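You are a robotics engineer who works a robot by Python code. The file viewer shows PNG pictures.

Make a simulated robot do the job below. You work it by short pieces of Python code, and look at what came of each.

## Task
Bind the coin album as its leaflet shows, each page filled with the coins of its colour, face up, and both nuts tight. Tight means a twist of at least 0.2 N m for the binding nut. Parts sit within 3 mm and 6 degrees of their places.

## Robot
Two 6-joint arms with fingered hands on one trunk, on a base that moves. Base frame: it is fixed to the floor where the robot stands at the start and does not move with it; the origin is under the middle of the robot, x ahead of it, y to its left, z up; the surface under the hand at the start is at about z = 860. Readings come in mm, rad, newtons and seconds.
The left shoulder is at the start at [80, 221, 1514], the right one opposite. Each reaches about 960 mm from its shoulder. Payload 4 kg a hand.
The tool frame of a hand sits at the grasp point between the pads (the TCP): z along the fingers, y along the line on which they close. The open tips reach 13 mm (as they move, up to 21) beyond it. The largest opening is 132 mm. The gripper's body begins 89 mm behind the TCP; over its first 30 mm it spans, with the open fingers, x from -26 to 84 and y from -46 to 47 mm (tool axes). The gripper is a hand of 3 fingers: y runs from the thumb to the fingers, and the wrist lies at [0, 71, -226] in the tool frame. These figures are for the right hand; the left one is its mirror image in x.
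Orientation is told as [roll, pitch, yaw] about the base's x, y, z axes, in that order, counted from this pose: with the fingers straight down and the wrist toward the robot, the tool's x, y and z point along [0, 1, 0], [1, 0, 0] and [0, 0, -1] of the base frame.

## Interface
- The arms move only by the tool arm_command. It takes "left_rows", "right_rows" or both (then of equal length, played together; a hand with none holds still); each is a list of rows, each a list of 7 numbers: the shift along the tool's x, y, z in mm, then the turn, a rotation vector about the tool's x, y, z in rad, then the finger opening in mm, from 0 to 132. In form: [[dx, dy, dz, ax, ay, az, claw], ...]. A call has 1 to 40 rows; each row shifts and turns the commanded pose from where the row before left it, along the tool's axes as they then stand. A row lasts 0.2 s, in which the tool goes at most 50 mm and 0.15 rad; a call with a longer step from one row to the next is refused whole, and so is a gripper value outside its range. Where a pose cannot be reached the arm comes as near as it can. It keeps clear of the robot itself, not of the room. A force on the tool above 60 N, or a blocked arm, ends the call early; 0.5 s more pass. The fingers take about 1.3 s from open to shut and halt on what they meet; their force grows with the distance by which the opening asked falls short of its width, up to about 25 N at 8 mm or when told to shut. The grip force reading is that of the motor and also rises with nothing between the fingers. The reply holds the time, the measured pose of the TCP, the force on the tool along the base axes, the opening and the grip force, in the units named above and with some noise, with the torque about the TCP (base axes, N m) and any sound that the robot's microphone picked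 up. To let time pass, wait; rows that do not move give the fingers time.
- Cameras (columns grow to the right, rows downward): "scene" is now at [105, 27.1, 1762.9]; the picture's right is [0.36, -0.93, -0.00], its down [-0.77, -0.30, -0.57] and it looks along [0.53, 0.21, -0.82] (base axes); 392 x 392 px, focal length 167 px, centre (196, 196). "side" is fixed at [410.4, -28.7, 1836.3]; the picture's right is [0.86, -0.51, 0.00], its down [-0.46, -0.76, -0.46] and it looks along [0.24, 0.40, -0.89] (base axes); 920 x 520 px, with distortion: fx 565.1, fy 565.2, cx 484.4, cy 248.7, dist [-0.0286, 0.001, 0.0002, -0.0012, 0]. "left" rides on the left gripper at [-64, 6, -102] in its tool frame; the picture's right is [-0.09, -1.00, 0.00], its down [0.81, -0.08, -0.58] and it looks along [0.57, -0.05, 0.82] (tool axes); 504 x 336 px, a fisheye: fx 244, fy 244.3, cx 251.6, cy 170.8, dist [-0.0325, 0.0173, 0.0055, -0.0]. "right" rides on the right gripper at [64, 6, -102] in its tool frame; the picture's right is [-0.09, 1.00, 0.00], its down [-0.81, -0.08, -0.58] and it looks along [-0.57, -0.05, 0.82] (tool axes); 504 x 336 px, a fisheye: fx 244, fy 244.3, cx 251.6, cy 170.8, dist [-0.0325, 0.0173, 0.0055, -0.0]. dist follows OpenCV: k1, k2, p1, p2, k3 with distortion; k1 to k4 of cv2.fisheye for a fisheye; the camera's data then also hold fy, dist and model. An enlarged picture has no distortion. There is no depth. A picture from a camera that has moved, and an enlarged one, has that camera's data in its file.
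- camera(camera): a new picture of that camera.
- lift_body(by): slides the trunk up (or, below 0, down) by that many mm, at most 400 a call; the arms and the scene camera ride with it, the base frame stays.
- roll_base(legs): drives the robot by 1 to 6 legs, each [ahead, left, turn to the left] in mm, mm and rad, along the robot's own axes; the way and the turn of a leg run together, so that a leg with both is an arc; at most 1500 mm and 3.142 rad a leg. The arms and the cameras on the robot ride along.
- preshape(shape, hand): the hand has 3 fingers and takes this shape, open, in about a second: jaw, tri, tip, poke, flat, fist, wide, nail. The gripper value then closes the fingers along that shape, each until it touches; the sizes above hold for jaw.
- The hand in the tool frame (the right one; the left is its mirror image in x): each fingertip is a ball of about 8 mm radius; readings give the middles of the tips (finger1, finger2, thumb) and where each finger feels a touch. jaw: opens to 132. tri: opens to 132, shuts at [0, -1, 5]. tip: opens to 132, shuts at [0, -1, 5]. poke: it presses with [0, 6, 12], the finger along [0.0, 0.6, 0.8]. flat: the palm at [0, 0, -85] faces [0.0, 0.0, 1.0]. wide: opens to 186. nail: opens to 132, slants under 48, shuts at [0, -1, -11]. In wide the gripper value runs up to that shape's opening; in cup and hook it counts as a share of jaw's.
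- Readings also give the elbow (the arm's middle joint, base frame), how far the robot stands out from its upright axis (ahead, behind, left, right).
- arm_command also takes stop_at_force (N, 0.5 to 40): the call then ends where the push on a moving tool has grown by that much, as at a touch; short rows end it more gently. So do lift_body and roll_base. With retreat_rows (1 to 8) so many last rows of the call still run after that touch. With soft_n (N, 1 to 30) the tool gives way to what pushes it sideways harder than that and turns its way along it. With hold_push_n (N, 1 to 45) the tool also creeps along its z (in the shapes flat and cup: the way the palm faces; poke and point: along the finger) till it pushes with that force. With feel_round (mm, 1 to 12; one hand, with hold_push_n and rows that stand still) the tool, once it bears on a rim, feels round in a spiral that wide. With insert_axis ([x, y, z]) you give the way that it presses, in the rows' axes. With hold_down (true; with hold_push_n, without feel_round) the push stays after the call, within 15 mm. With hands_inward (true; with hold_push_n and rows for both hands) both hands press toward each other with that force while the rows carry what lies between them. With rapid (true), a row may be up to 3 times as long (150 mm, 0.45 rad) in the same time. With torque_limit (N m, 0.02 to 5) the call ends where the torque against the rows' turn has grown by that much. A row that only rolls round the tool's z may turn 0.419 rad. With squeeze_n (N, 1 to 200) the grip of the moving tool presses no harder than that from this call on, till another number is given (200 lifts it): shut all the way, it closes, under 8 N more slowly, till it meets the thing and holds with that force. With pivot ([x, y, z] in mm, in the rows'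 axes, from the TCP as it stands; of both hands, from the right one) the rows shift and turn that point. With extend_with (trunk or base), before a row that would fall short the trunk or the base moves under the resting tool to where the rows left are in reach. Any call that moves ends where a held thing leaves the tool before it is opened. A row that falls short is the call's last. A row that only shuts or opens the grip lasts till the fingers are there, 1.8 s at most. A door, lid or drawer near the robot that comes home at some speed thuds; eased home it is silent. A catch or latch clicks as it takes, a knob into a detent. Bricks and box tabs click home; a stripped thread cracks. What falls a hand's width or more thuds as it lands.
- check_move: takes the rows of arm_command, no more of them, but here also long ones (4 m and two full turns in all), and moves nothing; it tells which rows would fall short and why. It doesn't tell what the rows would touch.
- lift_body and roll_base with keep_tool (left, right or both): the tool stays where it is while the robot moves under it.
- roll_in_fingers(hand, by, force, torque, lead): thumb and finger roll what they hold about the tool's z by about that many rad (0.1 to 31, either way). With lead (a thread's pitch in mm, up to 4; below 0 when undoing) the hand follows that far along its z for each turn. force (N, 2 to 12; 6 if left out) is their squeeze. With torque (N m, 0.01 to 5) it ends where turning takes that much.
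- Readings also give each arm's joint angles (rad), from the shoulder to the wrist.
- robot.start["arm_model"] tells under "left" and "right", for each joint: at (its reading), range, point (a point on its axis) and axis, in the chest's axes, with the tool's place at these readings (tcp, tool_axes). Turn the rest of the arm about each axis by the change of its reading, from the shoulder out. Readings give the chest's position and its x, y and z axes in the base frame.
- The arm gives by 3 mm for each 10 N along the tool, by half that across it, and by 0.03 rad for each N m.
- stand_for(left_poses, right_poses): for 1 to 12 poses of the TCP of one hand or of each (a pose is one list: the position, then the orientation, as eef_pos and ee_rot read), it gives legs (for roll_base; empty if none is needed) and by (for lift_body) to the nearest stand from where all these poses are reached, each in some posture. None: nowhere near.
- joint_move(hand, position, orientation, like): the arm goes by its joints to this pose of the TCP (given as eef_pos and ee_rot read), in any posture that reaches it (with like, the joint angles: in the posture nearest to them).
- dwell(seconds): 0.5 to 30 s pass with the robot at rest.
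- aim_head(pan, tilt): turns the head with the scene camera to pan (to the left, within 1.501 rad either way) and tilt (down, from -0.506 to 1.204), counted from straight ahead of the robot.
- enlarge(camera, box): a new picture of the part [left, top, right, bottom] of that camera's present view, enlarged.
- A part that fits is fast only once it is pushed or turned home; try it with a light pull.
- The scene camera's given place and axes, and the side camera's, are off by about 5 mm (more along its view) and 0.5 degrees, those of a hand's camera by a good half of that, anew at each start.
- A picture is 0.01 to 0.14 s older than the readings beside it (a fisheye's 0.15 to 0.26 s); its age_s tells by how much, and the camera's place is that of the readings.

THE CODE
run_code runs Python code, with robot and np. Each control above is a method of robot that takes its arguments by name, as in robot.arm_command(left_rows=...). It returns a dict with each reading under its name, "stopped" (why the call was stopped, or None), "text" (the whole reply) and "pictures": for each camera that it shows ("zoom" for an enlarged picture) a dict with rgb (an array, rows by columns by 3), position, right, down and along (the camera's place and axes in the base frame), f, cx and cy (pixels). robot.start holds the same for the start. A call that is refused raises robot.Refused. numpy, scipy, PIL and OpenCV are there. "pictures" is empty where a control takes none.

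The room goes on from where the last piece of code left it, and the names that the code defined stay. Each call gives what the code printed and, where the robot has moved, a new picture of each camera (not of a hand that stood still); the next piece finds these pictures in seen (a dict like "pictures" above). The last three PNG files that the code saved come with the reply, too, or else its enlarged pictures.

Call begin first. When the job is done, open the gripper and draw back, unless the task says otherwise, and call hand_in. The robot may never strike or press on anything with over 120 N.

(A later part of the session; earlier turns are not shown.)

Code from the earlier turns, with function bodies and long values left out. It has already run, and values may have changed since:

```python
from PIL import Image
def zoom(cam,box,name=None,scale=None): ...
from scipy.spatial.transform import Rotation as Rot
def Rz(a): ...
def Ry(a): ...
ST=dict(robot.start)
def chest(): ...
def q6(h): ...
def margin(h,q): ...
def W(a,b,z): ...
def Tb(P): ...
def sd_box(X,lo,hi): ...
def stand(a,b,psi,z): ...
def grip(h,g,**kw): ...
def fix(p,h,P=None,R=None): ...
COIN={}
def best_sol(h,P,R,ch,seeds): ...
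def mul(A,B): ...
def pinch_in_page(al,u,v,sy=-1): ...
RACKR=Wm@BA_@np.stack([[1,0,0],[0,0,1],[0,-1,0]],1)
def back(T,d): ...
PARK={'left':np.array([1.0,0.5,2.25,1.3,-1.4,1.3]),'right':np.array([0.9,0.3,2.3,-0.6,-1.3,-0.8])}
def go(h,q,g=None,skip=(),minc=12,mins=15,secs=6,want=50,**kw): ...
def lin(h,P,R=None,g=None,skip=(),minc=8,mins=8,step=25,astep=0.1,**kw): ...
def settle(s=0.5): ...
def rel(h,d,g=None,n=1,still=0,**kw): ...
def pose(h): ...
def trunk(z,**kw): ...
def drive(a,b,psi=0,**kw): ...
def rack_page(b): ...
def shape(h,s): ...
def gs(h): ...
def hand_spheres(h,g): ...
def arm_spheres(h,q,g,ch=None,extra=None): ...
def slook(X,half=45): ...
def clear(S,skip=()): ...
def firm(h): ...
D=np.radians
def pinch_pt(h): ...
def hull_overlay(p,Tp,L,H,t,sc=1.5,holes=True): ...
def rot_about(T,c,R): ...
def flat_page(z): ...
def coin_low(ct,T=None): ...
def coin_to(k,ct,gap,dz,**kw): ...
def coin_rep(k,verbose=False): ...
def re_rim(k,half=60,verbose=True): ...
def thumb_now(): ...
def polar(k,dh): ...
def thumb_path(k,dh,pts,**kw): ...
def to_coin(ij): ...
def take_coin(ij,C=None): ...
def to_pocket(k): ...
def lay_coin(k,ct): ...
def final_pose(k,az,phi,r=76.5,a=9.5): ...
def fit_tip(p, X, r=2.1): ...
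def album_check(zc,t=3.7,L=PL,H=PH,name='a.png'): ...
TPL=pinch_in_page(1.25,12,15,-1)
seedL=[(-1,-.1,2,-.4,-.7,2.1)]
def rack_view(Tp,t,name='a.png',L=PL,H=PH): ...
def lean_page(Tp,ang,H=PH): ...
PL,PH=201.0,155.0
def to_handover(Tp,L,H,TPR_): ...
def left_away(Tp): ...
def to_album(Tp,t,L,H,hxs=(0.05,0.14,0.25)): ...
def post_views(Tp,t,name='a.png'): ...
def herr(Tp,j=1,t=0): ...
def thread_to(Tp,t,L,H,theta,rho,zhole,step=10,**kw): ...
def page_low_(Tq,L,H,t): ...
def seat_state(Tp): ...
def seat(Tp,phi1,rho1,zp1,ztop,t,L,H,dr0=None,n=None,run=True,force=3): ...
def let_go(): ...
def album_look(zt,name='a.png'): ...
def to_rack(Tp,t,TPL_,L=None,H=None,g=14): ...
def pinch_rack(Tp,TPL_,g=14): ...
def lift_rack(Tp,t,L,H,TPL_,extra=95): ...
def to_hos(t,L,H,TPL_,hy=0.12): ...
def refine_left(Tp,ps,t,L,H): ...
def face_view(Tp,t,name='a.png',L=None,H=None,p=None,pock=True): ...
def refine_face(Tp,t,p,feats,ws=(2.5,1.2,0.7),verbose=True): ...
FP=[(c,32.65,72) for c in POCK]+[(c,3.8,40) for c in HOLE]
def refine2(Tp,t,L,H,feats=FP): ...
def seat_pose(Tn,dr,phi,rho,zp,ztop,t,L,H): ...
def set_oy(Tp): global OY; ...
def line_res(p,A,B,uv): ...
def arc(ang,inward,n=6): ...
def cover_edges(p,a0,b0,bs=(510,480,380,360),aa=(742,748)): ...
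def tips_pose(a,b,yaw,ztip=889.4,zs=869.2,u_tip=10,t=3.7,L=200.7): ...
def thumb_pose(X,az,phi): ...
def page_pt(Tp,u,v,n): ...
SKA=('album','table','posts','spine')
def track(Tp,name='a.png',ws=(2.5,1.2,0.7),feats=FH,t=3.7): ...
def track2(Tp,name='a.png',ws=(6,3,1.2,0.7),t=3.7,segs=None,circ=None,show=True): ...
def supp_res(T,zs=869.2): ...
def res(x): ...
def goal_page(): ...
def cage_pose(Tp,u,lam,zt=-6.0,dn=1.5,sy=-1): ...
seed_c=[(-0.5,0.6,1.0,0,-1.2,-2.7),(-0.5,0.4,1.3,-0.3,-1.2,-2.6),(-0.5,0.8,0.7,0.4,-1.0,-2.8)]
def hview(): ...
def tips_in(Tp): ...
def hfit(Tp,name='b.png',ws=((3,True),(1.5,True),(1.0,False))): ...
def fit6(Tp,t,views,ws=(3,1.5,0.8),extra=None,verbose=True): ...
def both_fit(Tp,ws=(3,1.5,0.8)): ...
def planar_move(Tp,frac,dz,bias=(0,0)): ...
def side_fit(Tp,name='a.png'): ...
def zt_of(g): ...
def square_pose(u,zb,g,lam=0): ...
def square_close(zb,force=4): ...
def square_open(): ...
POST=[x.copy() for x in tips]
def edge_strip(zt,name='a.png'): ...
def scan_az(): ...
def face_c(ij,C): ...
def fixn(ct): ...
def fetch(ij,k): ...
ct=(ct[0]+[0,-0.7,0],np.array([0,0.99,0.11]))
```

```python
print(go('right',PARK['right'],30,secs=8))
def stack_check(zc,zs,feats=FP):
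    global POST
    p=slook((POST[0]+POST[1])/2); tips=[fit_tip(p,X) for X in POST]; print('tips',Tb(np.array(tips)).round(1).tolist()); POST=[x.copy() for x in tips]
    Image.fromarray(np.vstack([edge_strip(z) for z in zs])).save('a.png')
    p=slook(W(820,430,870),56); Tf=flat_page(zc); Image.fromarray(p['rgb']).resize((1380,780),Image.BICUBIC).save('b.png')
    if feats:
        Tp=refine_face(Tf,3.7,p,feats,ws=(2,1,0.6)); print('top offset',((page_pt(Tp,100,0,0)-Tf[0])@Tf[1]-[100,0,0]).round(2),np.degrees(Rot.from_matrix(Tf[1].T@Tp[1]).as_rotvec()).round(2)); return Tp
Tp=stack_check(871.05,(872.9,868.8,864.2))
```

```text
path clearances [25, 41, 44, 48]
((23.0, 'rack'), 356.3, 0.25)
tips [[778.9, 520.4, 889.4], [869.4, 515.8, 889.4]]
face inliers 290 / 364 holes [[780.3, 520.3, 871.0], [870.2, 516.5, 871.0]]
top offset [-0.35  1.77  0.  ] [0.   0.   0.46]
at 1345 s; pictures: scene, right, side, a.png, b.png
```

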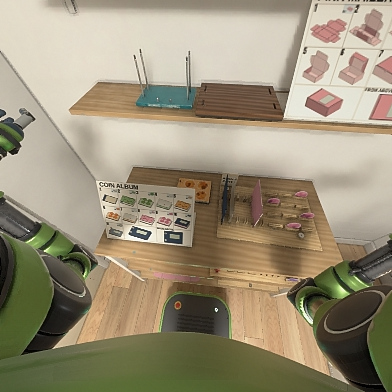

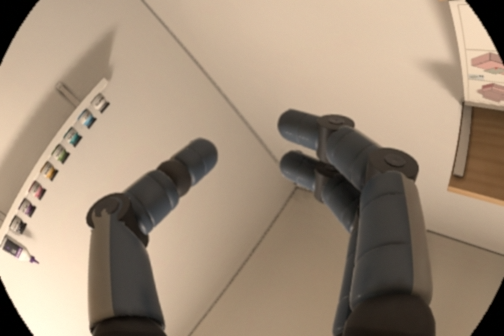

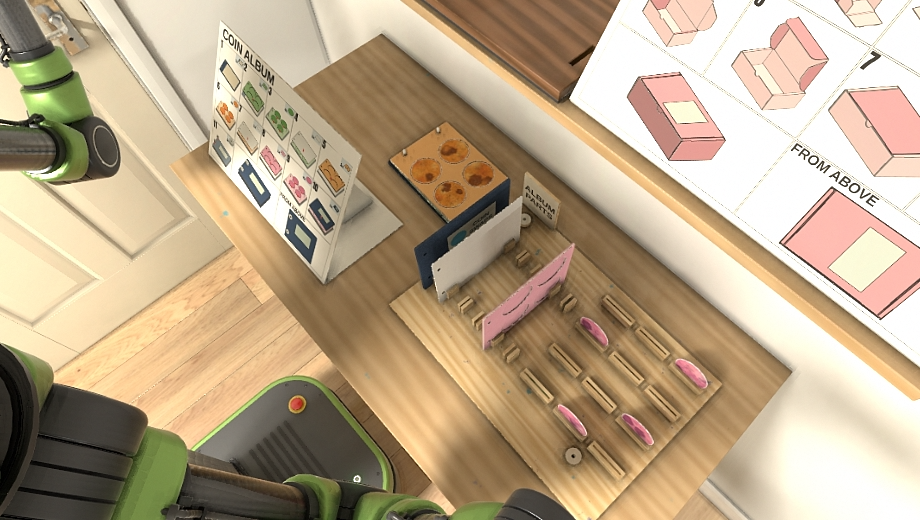

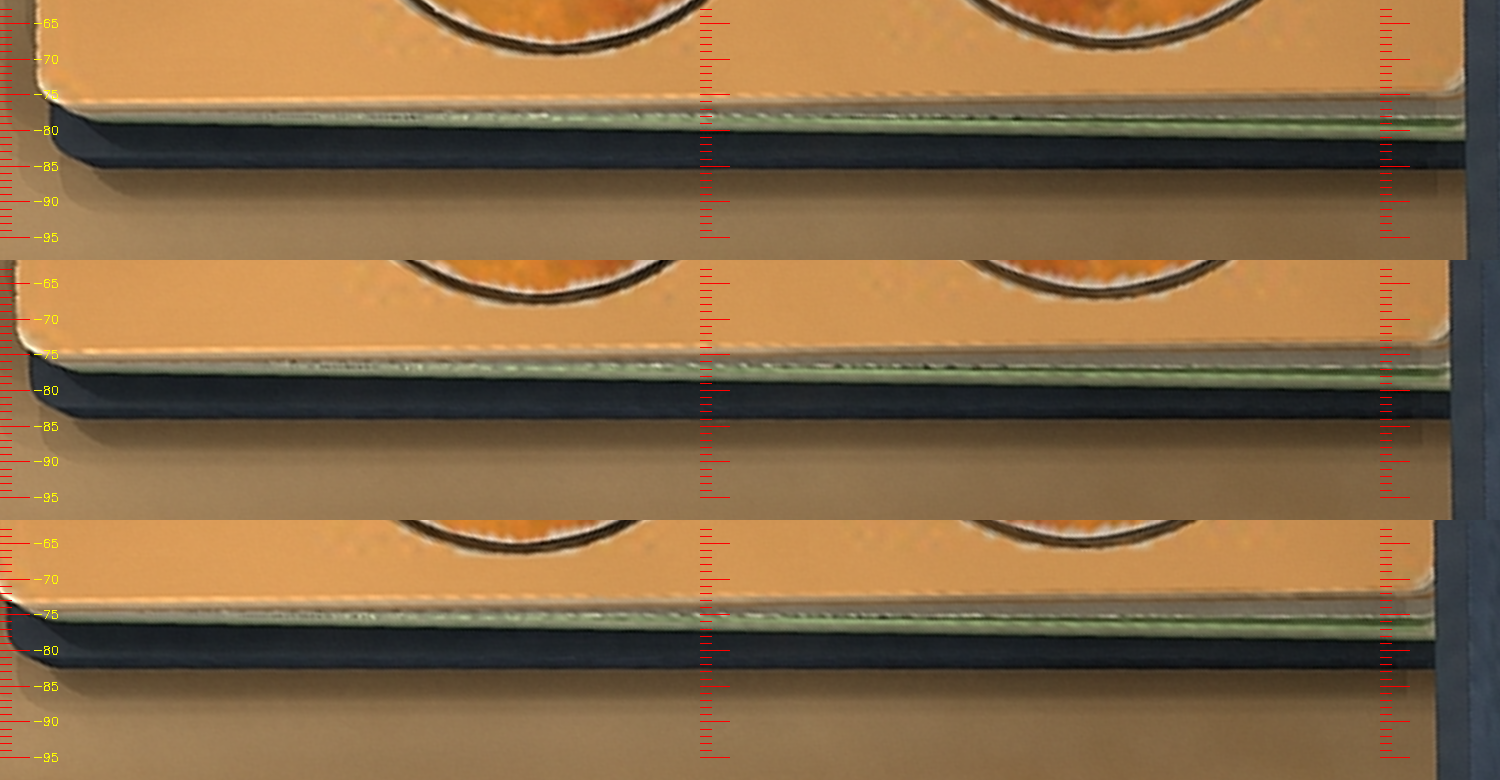

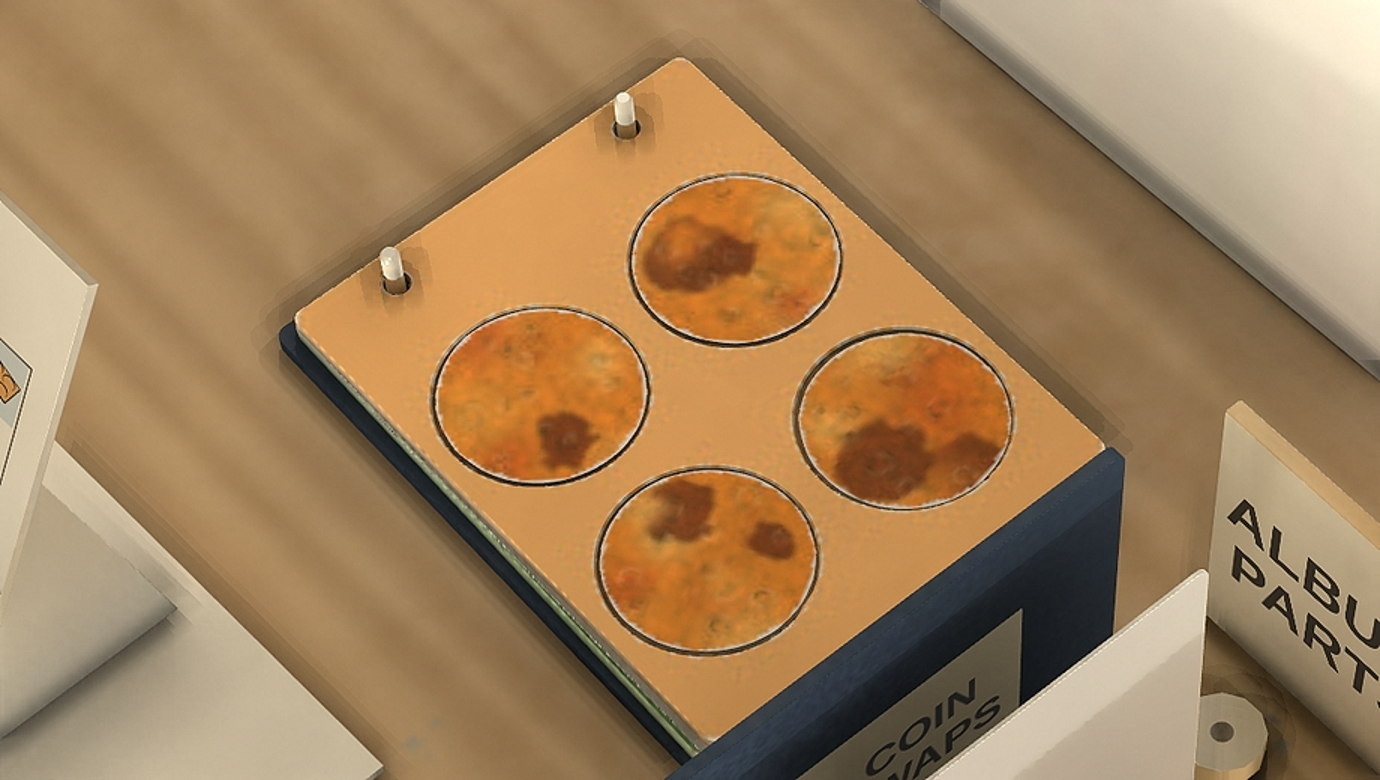

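```python
def square(zb,zc,bias=-1.0,u=145):
    shape('right','wide'); grip('right',172)
    T=square_pose(u,zb,166); T=(T[0]+flat_page(zb)[1][:,1]*bias,T[1]); q=best_sol('right',T[0]+[0,0,60],T[1],chest(),seed_c)
    print(go('right',q,172,secs=12)); print(lin('right',T[0]+[0,0,15],T[1],172,skip=SKA,step=10)); settle(); tips_in(flat_page(zb))
    square_close(zb); square_open(); Image.open('a.png').save('c.png')
    print(lin('right',pose('right')[0]+[0,0,40],None,174,skip=SKA,step=10)); print(go('right',PARK['right'],174,secs=10)); shape('right','jaw'); grip('right',30)
square(871.2,871.05); Tp=stack_check(871.05,(872.9,868.8,864.2))
```

```text
path clearances [53, 48, 56, 34, 34, 21]
((19.0, 'leaflet'), 332.7, 0.27)
((20.8, 'leaflet'), 332.5, 0.44)
[[157.5, -94.7, 16.3], [133.1, -95.7, 16.1], [143.7, 94.5, 17.5]]
w 159.1 g 4.0 tips [[11.4, 84.8, -2.0], [-11.5, 84.3, -2.0], [0.1, -86.0, -2.7]] touch [None, [-11.1, 77.0, -1.5], [-0.2, -77.1, -1.7]] F [0.1, -0.4, 0.1]
w 157.9 g 3.6 tips [[11.4, 84.8, -2.0], [-12.2, 83.8, -1.0], [0.1, -86.0, -2.7]] touch [None, [-11.7, 76.6, -0.8], [-0.1, -78.1, -3.2]] F [0.9, 0.1, 0.3]
[ 0.089 -0.945  0.79 ]
[[157.0, -86.3, 0.5], [133.4, -85.4, -0.5], [145.3, 84.5, 1.2]]
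((18.8, 'leaflet'), 333.3, 0.41)
path clearances [20, 43, 43, 52, 42, 44]
((16.4, 'leaflet'), 333.6, 0.27)
tips [[779.0, 520.5, 889.4], [869.4, 515.9, 889.4]]
face inliers 295 / 361 holes [[779.1, 521.3, 871.0], [868.9, 516.3, 871.0]]
top offset [-0.59 -0.65  0.  ] [ 0.    0.   -0.29]
at 1385 s; pictures: scene, right, side, c.png, a.png, b.png
```

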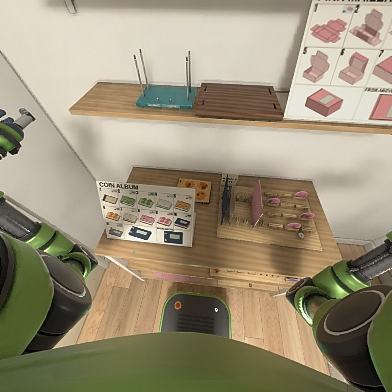

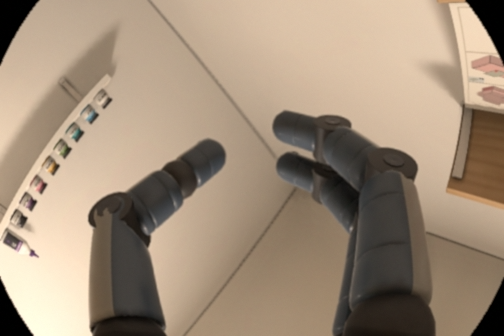

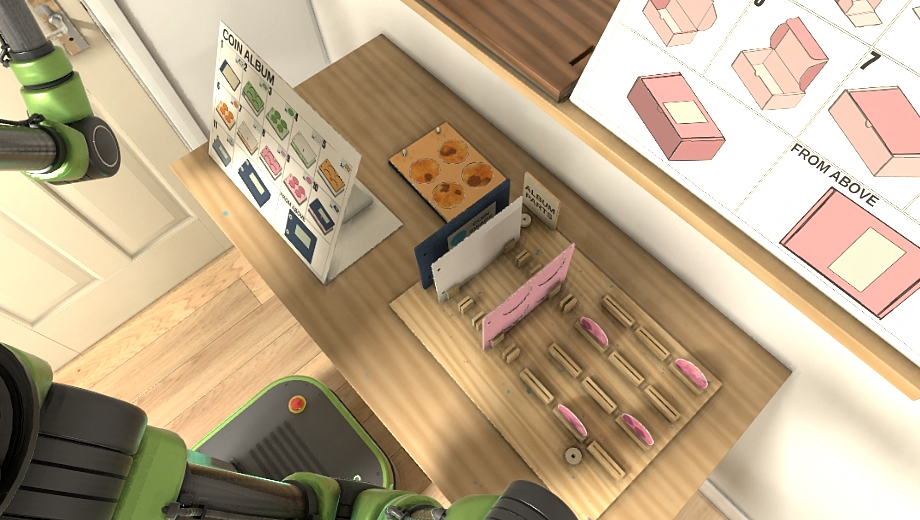

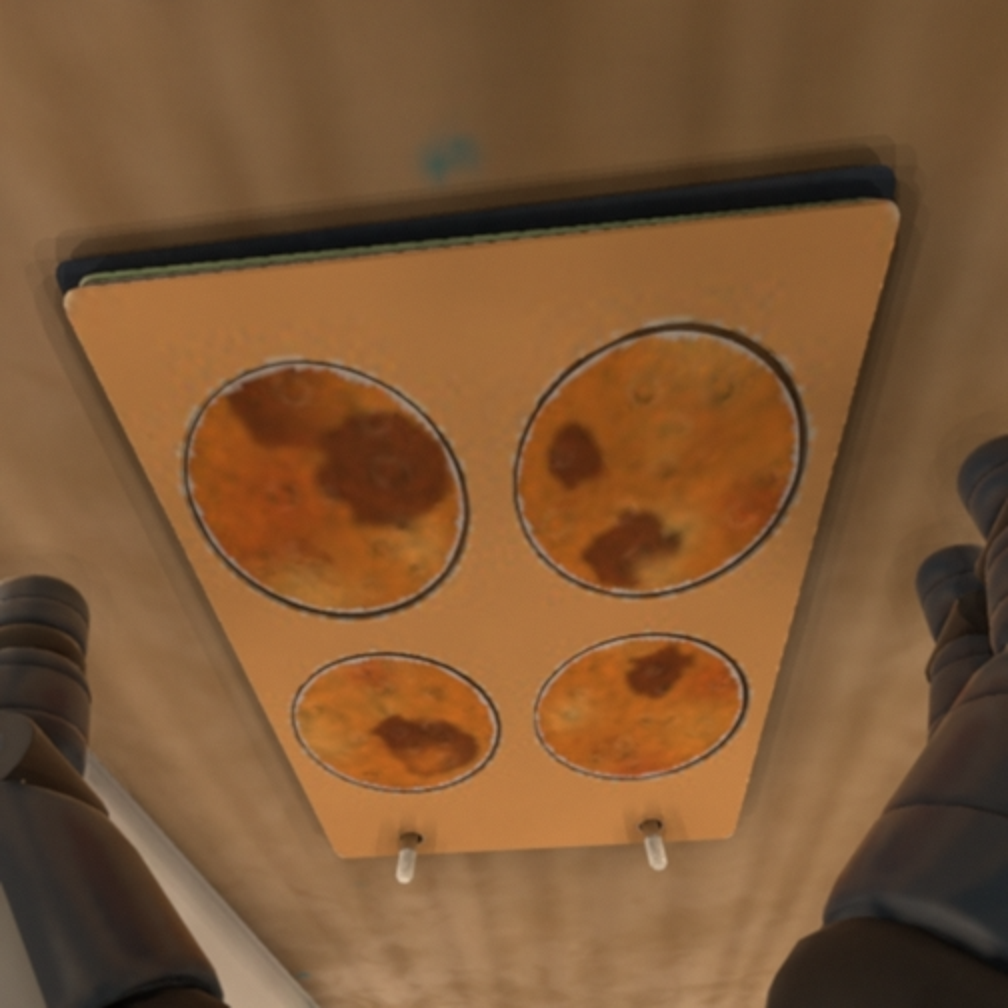

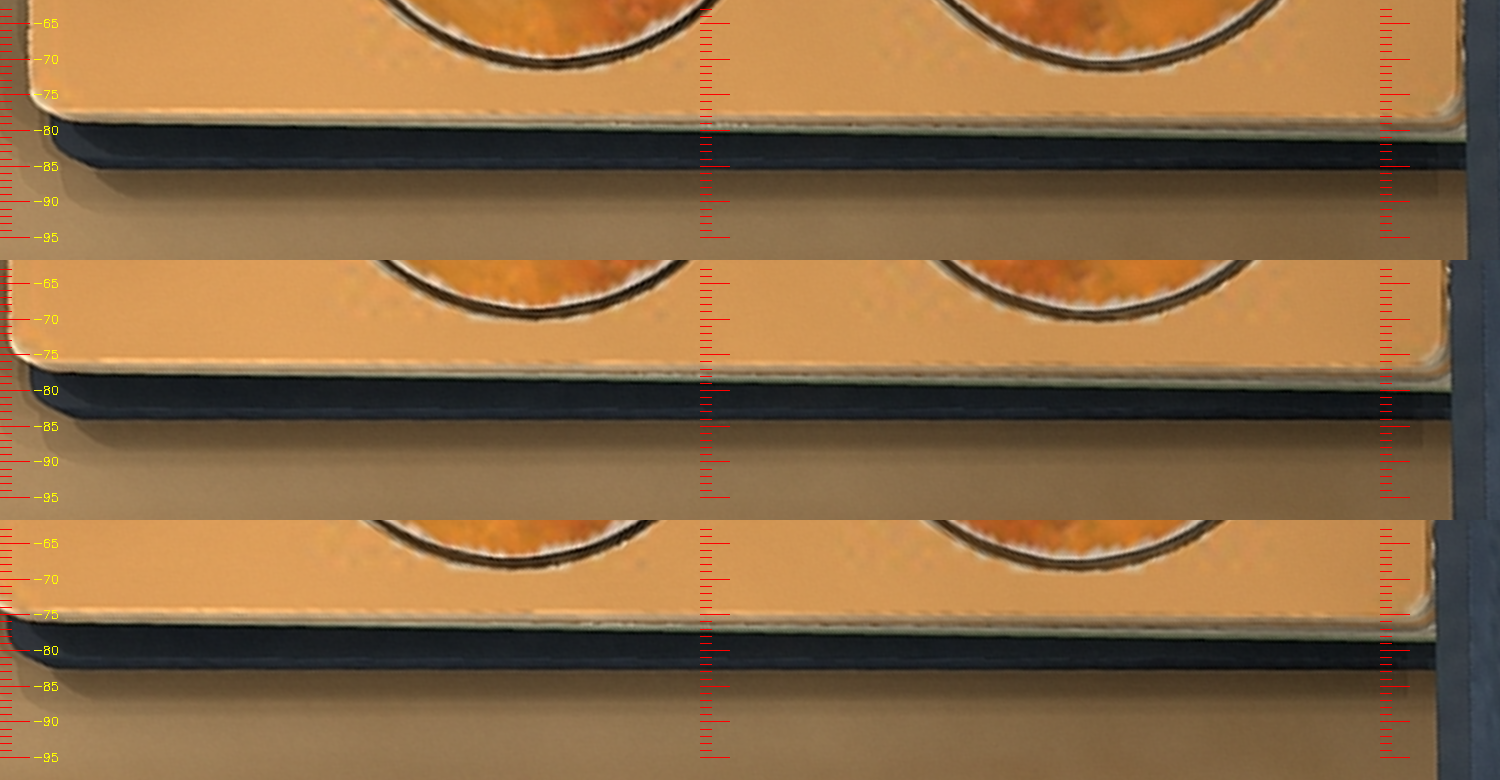

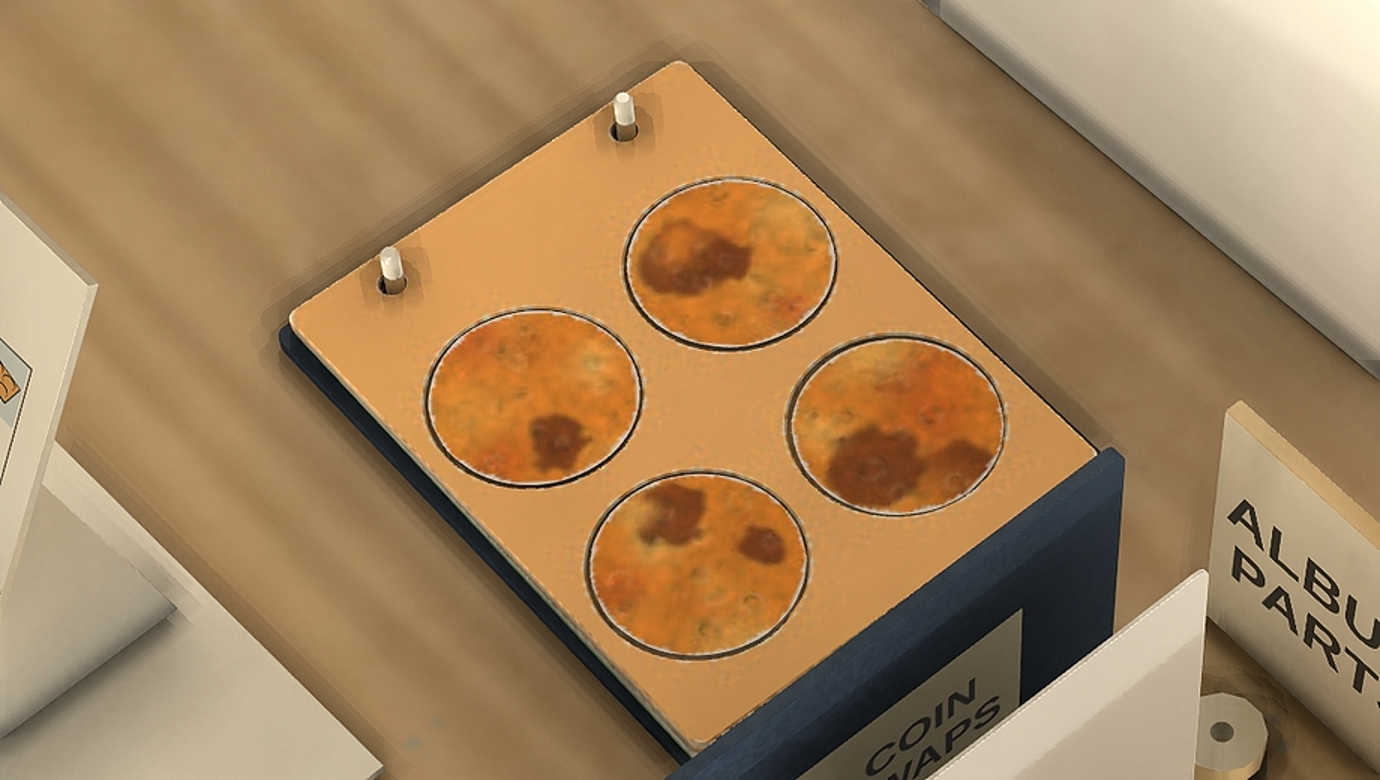

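```python
drive(106,210,0)
CL,CH,CT=208.0,165.0,4.5
Tcov=(W(597+(258.5-58)*0.04,258.5,869.5+CH/2),RACKR)
print(Tb(rack_page(258.5)[0]),Tb(Tcov[0]))
Tp=lean_page(rack_page(218.5),0.026)
def yawed(TPL_,ang,off=0):
    c=TPL_[0]+TPL_[1][:,2]*4.5; T=rot_about(TPL_,c,Ry(ang)); return (T[0]+[0,0,off],T[1])
def hand_vs(T,g,Tn,L,H,t):
    Hs=hand_spheres('left',g); X=(T[0]+Hs[:,:3]@T[1].T-Tn[0])@Tn[1]; return round(float((sd_box(X,[0,-H/2,-t/2],[L,H/2,t/2])-Hs[:,3]).min()),1)
print('earlier touch case',hand_vs(mul(lean_page(rack_page(178.5),0.026),pinch_in_page(1.25,11.2,17,-1)),14,lean_page(rack_page(218.5),0.026),PL,PH,1))
for ang in(-15,-10,0,10,15,20):
    T=mul(Tp,yawed(TPL,D(ang))); print(ang,Tb(T[1][:,2]).round(2),[hand_vs(mul(Tp,yawed(TPL,D(ang),off)),g,Tcov,CL,CH,CT) for g,off in((14,0),(10,0),(10,2),(0,0))])
p=slook(W(620,240,990),50); Image.fromarray(hull_overlay(p,Tcov,CL,CH,CT)).save('a.png')
```

```text
base (array([ 106.058,  210.688, 1411.806]), np.float64(0.00029050043420902893)) [56.6, 228.9, 0.224] None
[609.52 258.5  947.3 ] [605.02 258.5  952.  ]
earlier touch case 4.2
-15 [ 0.91 -0.29 -0.31] [-7.3, -6.6, -6.6, -6.6]
-10 [ 0.93 -0.21 -0.31] [-5.6, -4.1, -3.3, -3.5]
0 [ 0.95 -0.05 -0.32] [-2.5, -1.2, 0.8, 0.6]
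10 [ 0.94  0.12 -0.32] [2.3, 3.8, 5.6, 5.1]
15 [ 0.93  0.2  -0.32] [3.5, 5.0, 7.0, 7.1]
20 [ 0.9   0.28 -0.32] [4.9, 6.3, 8.3, 8.3]
at 1388 s; pictures: scene, right, left, side, a.png
```

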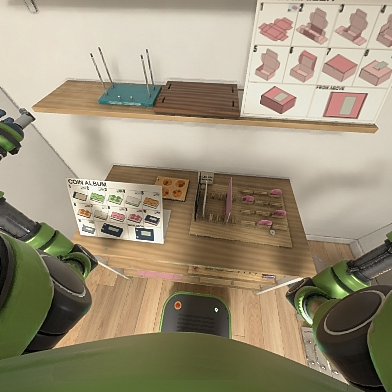

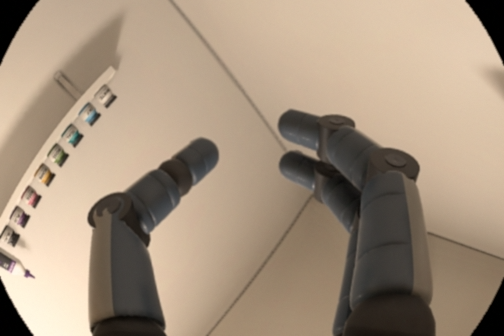

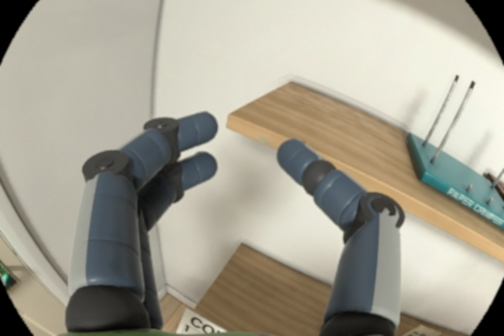

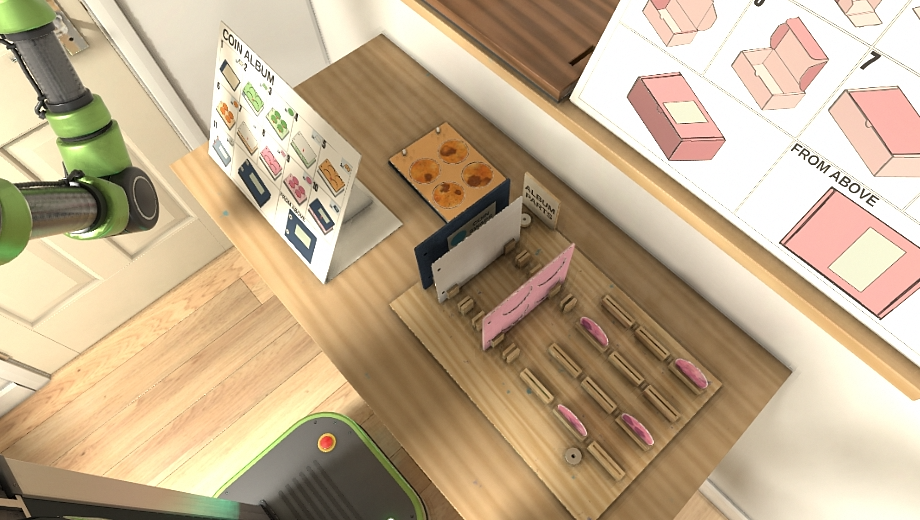

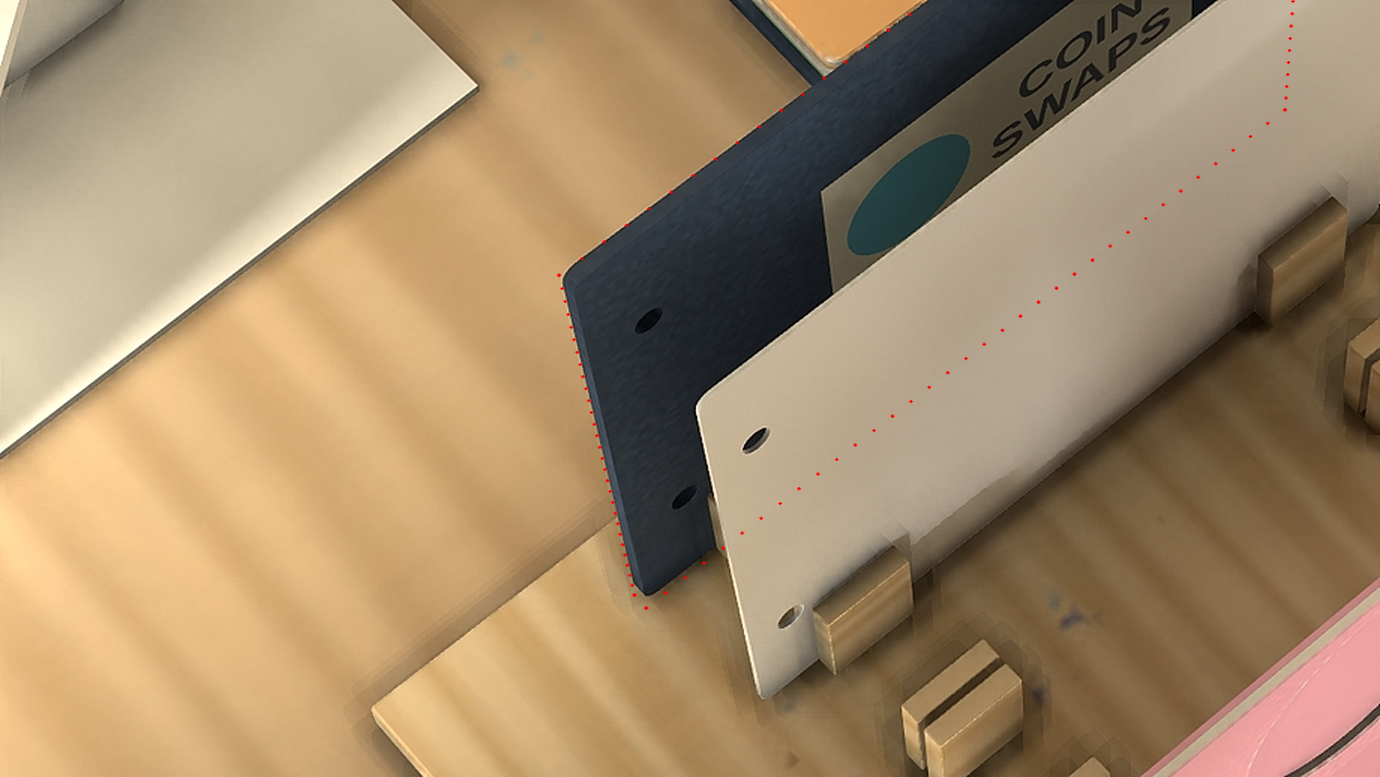

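```python
ch=stand(106,210,0,1320)
for ang in(10,15,20):
    T=mul(Tp,yawed(pinch_in_page(1.25,11.5,15,-1),D(ang),1.5)); o=[]
    for TT in(back(T,55),T,(T[0]+[0,0,45],T[1])):
        q=best_sol('left',*TT,ch,seedL); o.append(None if q is None else (q.round(2).tolist(),round(margin('left',q),2),clear(arm_spheres('left',q,10,ch),('rack',))))
    print(ang,o)
TPS=yawed(pinch_in_page(1.25,11.5,15,-1),D(15),1.5)
```

```text
10 [([-0.84, -0.36, 2.32, -0.4, -0.67, 2.18], 0.25, (90.9, 'board')), ([-0.68, -0.28, 2.2, -0.15, -0.6, 1.95], 0.36, (73.3, 'board')), ([-0.68, -0.23, 2.31, -0.13, -0.74, 1.92], 0.26, (118.4, 'board'))]
15 [([-0.91, -0.31, 2.28, -0.59, -0.75, 2.36], 0.28, (91.0, 'board')), ([-0.74, -0.25, 2.18, -0.39, -0.64, 2.18], 0.38, (73.4, 'board')), ([-0.74, -0.2, 2.28, -0.33, -0.78, 2.1], 0.28, (118.4, 'board'))]
20 [([-0.97, -0.25, 2.24, -0.74, -0.85, 2.49], 0.33, (91.2, 'board')), ([-0.8, -0.21, 2.15, -0.58, -0.71, 2.36], 0.42, (73.4, 'board')), ([-0.8, -0.17, 2.25, -0.5, -0.83, 2.25], 0.32, (118.4, 'board'))]
at 1388 s; pictures: none, as the robot has not moved
```

```python
trunk(1320); T=mul(Tp,TPS); uax=Tp[1][:,0]; dirn=uax*np.sin(1.25)-Tp[1][:,1]*np.cos(1.25)
q=best_sol('left',T[0]-dirn*60,T[1],chest(),seedL); print(q,clear(arm_spheres('left',q,10)))
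print(go('left',q,10,secs=10)); print(lin('left',T[0]-dirn*26,T[1],10,skip=('rack',))); settle(); gs('left'); p=rack_view(Tp,1.2); tips=None
P,R=pose('left'); print([((P+R@np.array(t)-Tp[0])@Tp[1]).round(1) for t in ST['left_fingertips']])
```

```text
trunk [  59.8  230.9 1321.3] None
[-0.901 -0.345  2.313 -0.586 -0.739  2.358] (22.7, 'rack')
path clearances [64, 48, 45, 41, 35, 19, 20, 19]
((17.2, 'leaflet'), 236.4, 0.2)
((81.6, 'board'), 241.2, 0.29)
w 10.9 g 0.1 tips [[-11.5, 13.7, 5.3], [12.3, 11.8, 4.8], [-0.3, -14.1, 4.0]] touch None F [0.4, 0.0, -0.3]
[array([-12. ,  34. , -13.9]), array([-19.1,  11.5, -10.1]), array([-9.4, 23.7, 14.2])]
at 1398 s; pictures: scene, right, left, side, a.png
```

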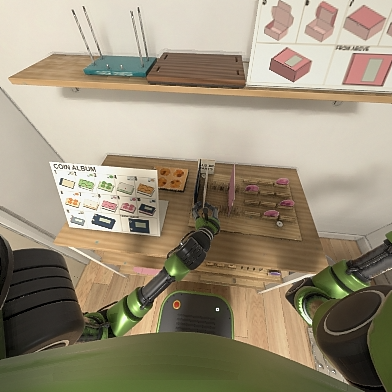

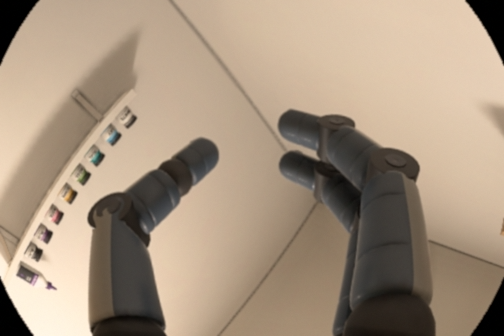

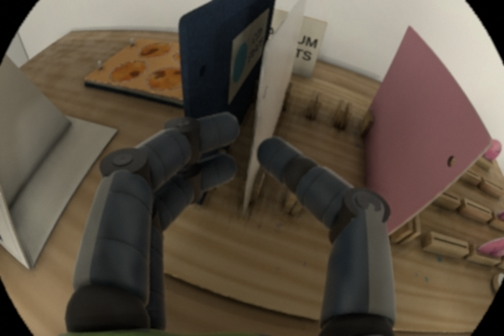

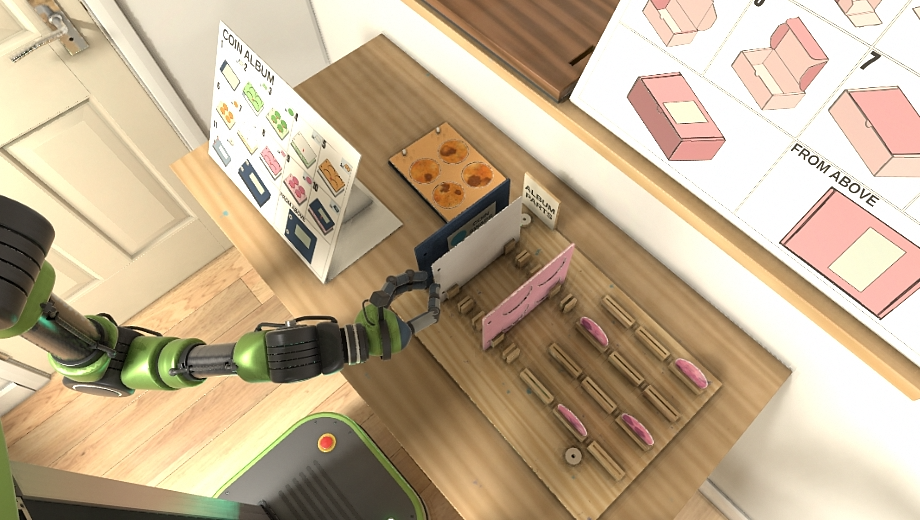

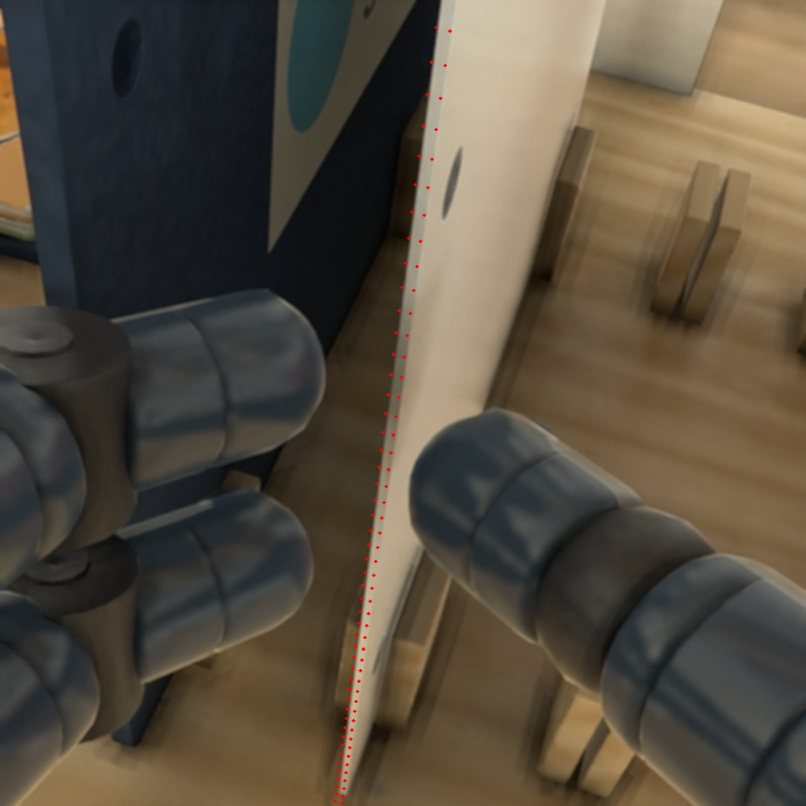

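```python
r=rel('left',dirn*27,n=7,stop_at_force=2); settle(); gs('left')
P,R=pose('left'); tt=[((P+R@np.array(t)-Tp[0])@Tp[1]).round(1) for t in ST['left_fingertips']]; print(tt); assert tt[1][0]>4.5
grip('left',0); settle(); gs('left'); assert firm('left')
up=Tp[1][:,1]; r=rel('left',up*5-uax*12,n=6,stop_at_force=6); settle(); gs('left'); assert not r['stopped'] and firm('left')
T=rot_about(pose('left'),pinch_pt('left'),Rz(D(-9))); print(lin('left',*T,0,skip=('rack',),astep=0.04)); settle(); gs('left')
Image.fromarray(fix(zoom('left',[130,0,380,250]),'left')['rgb']).save('b.png')
```

```text
w 10.9 g 0.1 tips [[-11.5, 13.7, 5.3], [12.3, 11.8, 4.8], [-0.3, -14.1, 4.0]] touch None F [0.0, -0.3, 0.2]
[array([ 13.6,  25.5, -14.5]), array([  6.4,   3. , -10.7]), array([16.2, 15.2, 13.5])]
w 0.7 g 24.6 tips [[-11.6, 4.8, 4.7], [12.1, 7.6, 4.4], [0.4, -5.7, 2.6]] touch [[-10.7, 0.5, 2.7], [11.7, 2.4, 2.8], [-0.1, 0.3, 4.5]] F [2.5, -0.7, -1.0]
w 0.8 g 24.9 tips [[-11.6, 4.8, 4.7], [12.1, 7.6, 4.4], [-0.2, -5.6, 1.9]] touch [[-10.2, -0.5, 2.8], [11.6, 1.8, 2.3], [0.1, -0.6, 3.3]] F [-0.1, 0.1, 0.2]
((78.1, 'board'), 270.6, 0.32)
w 0.0 g 25.3 tips [[-12.1, 6.5, 3.9], [11.6, 6.0, 4.3], [-0.3, -7.0, 2.5]] touch [[-11.4, 0.0, 4.0], [12.0, 0.7, 3.0], [-0.2, -0.2, 4.0]] F [0.1, 0.4, 0.6]
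at 1407 s; pictures: scene, left, side, b.png
```

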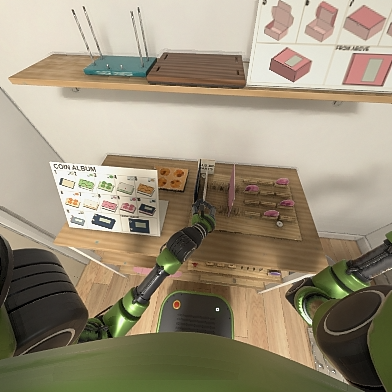

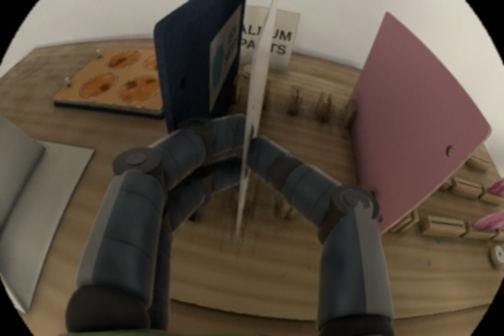

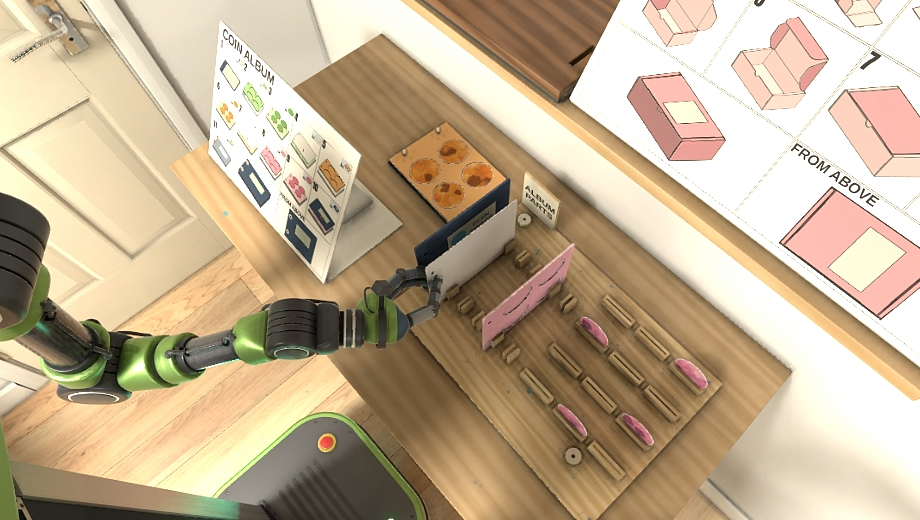

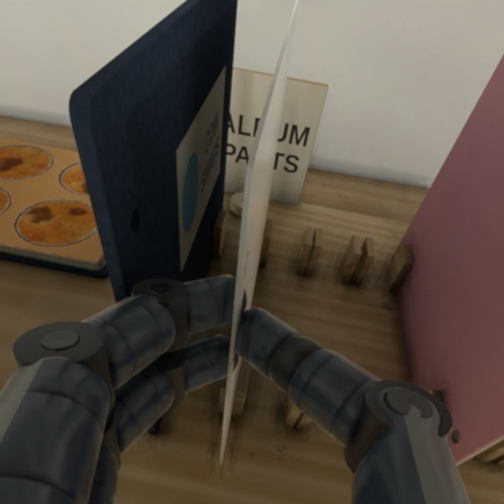

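```python
import inspect,time
gs('left'); print(chest()[0], margin('left',q6('left')))
Tp1=lift_rack(Tp,1.0,PL,PH,TPL); print(margin('left',q6('left')))
```

```text
w 0.0 g 25.3 tips [[-12.1, 6.5, 3.9], [11.6, 6.0, 4.3], [-0.3, -7.0, 2.5]] touch [[-11.4, 0.0, 4.0], [12.0, 0.7, 3.0], [-0.2, -0.2, 4.0]] F [0.1, 0.4, 0.6]
[  58.4  228.  1320.7] 0.30763000000000007
w 0.0 g 25.1 tips [[-12.1, 6.5, 3.9], [11.6, 6.0, 4.3], [-0.3, -7.0, 2.5]] touch [[-10.5, -0.2, 4.3], [12.6, 0.4, 2.4], [-0.3, -1.5, 3.7]] F [-0.1, -0.7, 0.5]
None [  60.8  228.  1399.4]
((134.8, 'leaflet'), 258.9, 0.03)
w 0.0 g 25.1 tips [[-11.4, 5.1, 4.6], [11.6, 6.0, 4.3], [-0.3, -7.0, 2.5]] touch [[-11.0, 0.1, 4.0], [12.2, 0.3, 2.1], [0.0, -1.2, 4.4]] F [0.4, -0.5, -0.2]
inliers 100 pinch in page [14.7 11.  -0. ] turn (tool xyz) [0.112 0.052 0.017]
[1100.1 1254.7 1243.7 1089.1]
0.015630000000000255
at 1419 s; pictures: scene, right, left, side, a.png
```

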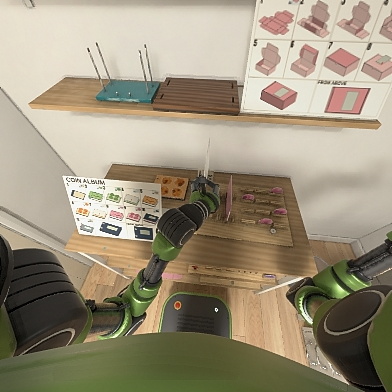

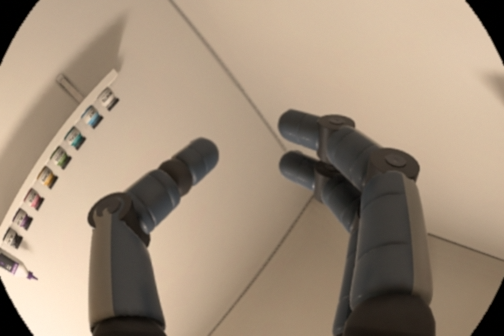

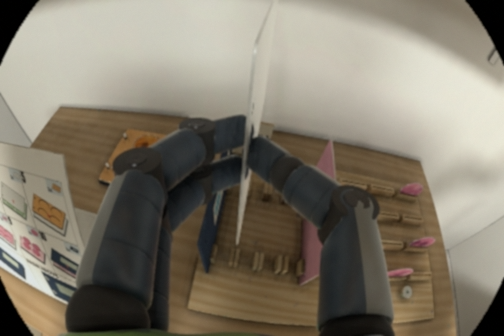

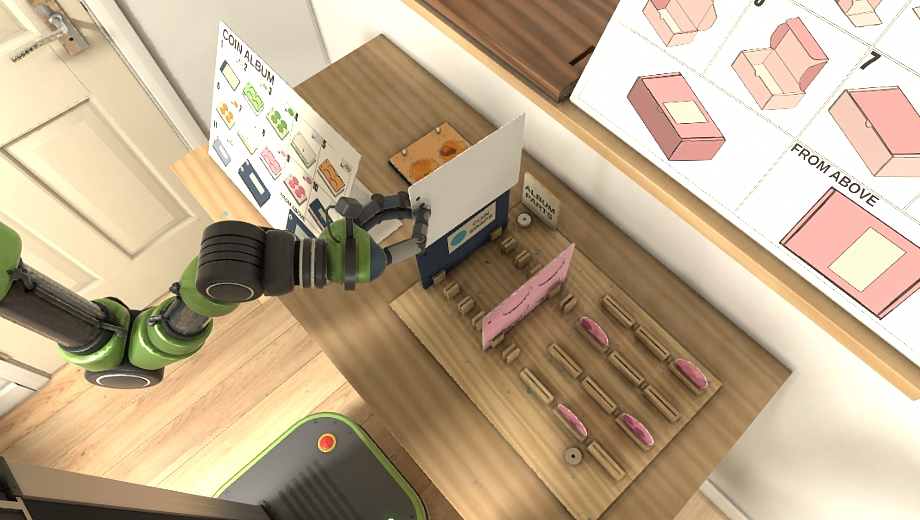

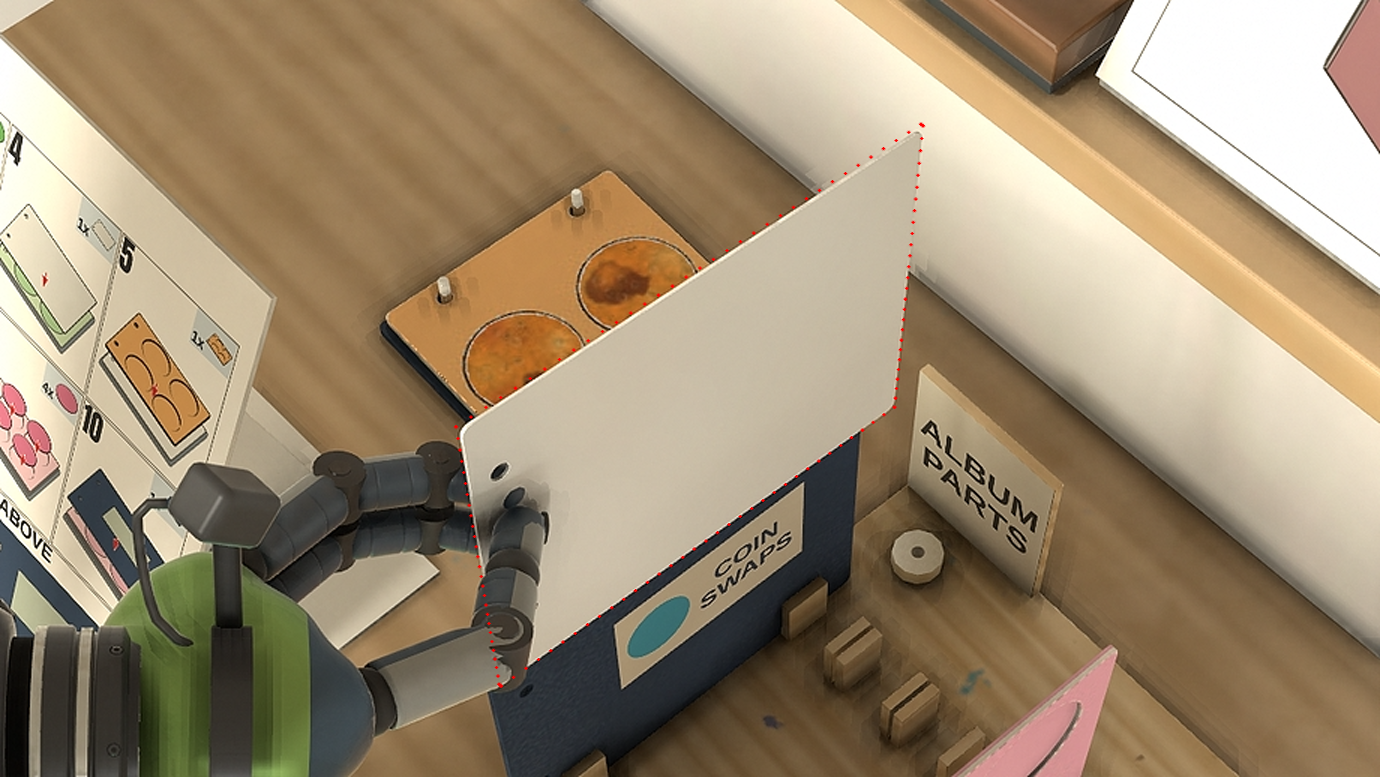

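```python
Tp,ps=to_hos(1.0,PL,PH,TPL); Tp=refine_left(Tp,ps,1.0,PL,PH)
```

```text
(37.3, 'rack')
path clearances [38, 44, 41, 67]
((37.3, 'rack'), 211.3, 0.02)
w 0.0 g 25.3 tips [[-11.4, 5.1, 4.6], [11.6, 6.0, 4.3], [-0.3, -7.0, 2.5]] touch [[-10.6, -0.1, 4.8], [13.0, 2.3, 4.3], [-0.4, -0.4, 2.6]] F [0.1, 0.2, -0.2]
inliers 114 pinch in page [14.1 15.1 -0.1] turn (tool xyz) [0.077 0.069 0.022]
hull inliers [(140, 143), (95, 115)]
pinch in page [14.1 15.1 -0.9] moved 0.3
at 1423 s; pictures: scene, left, side, b.png
```

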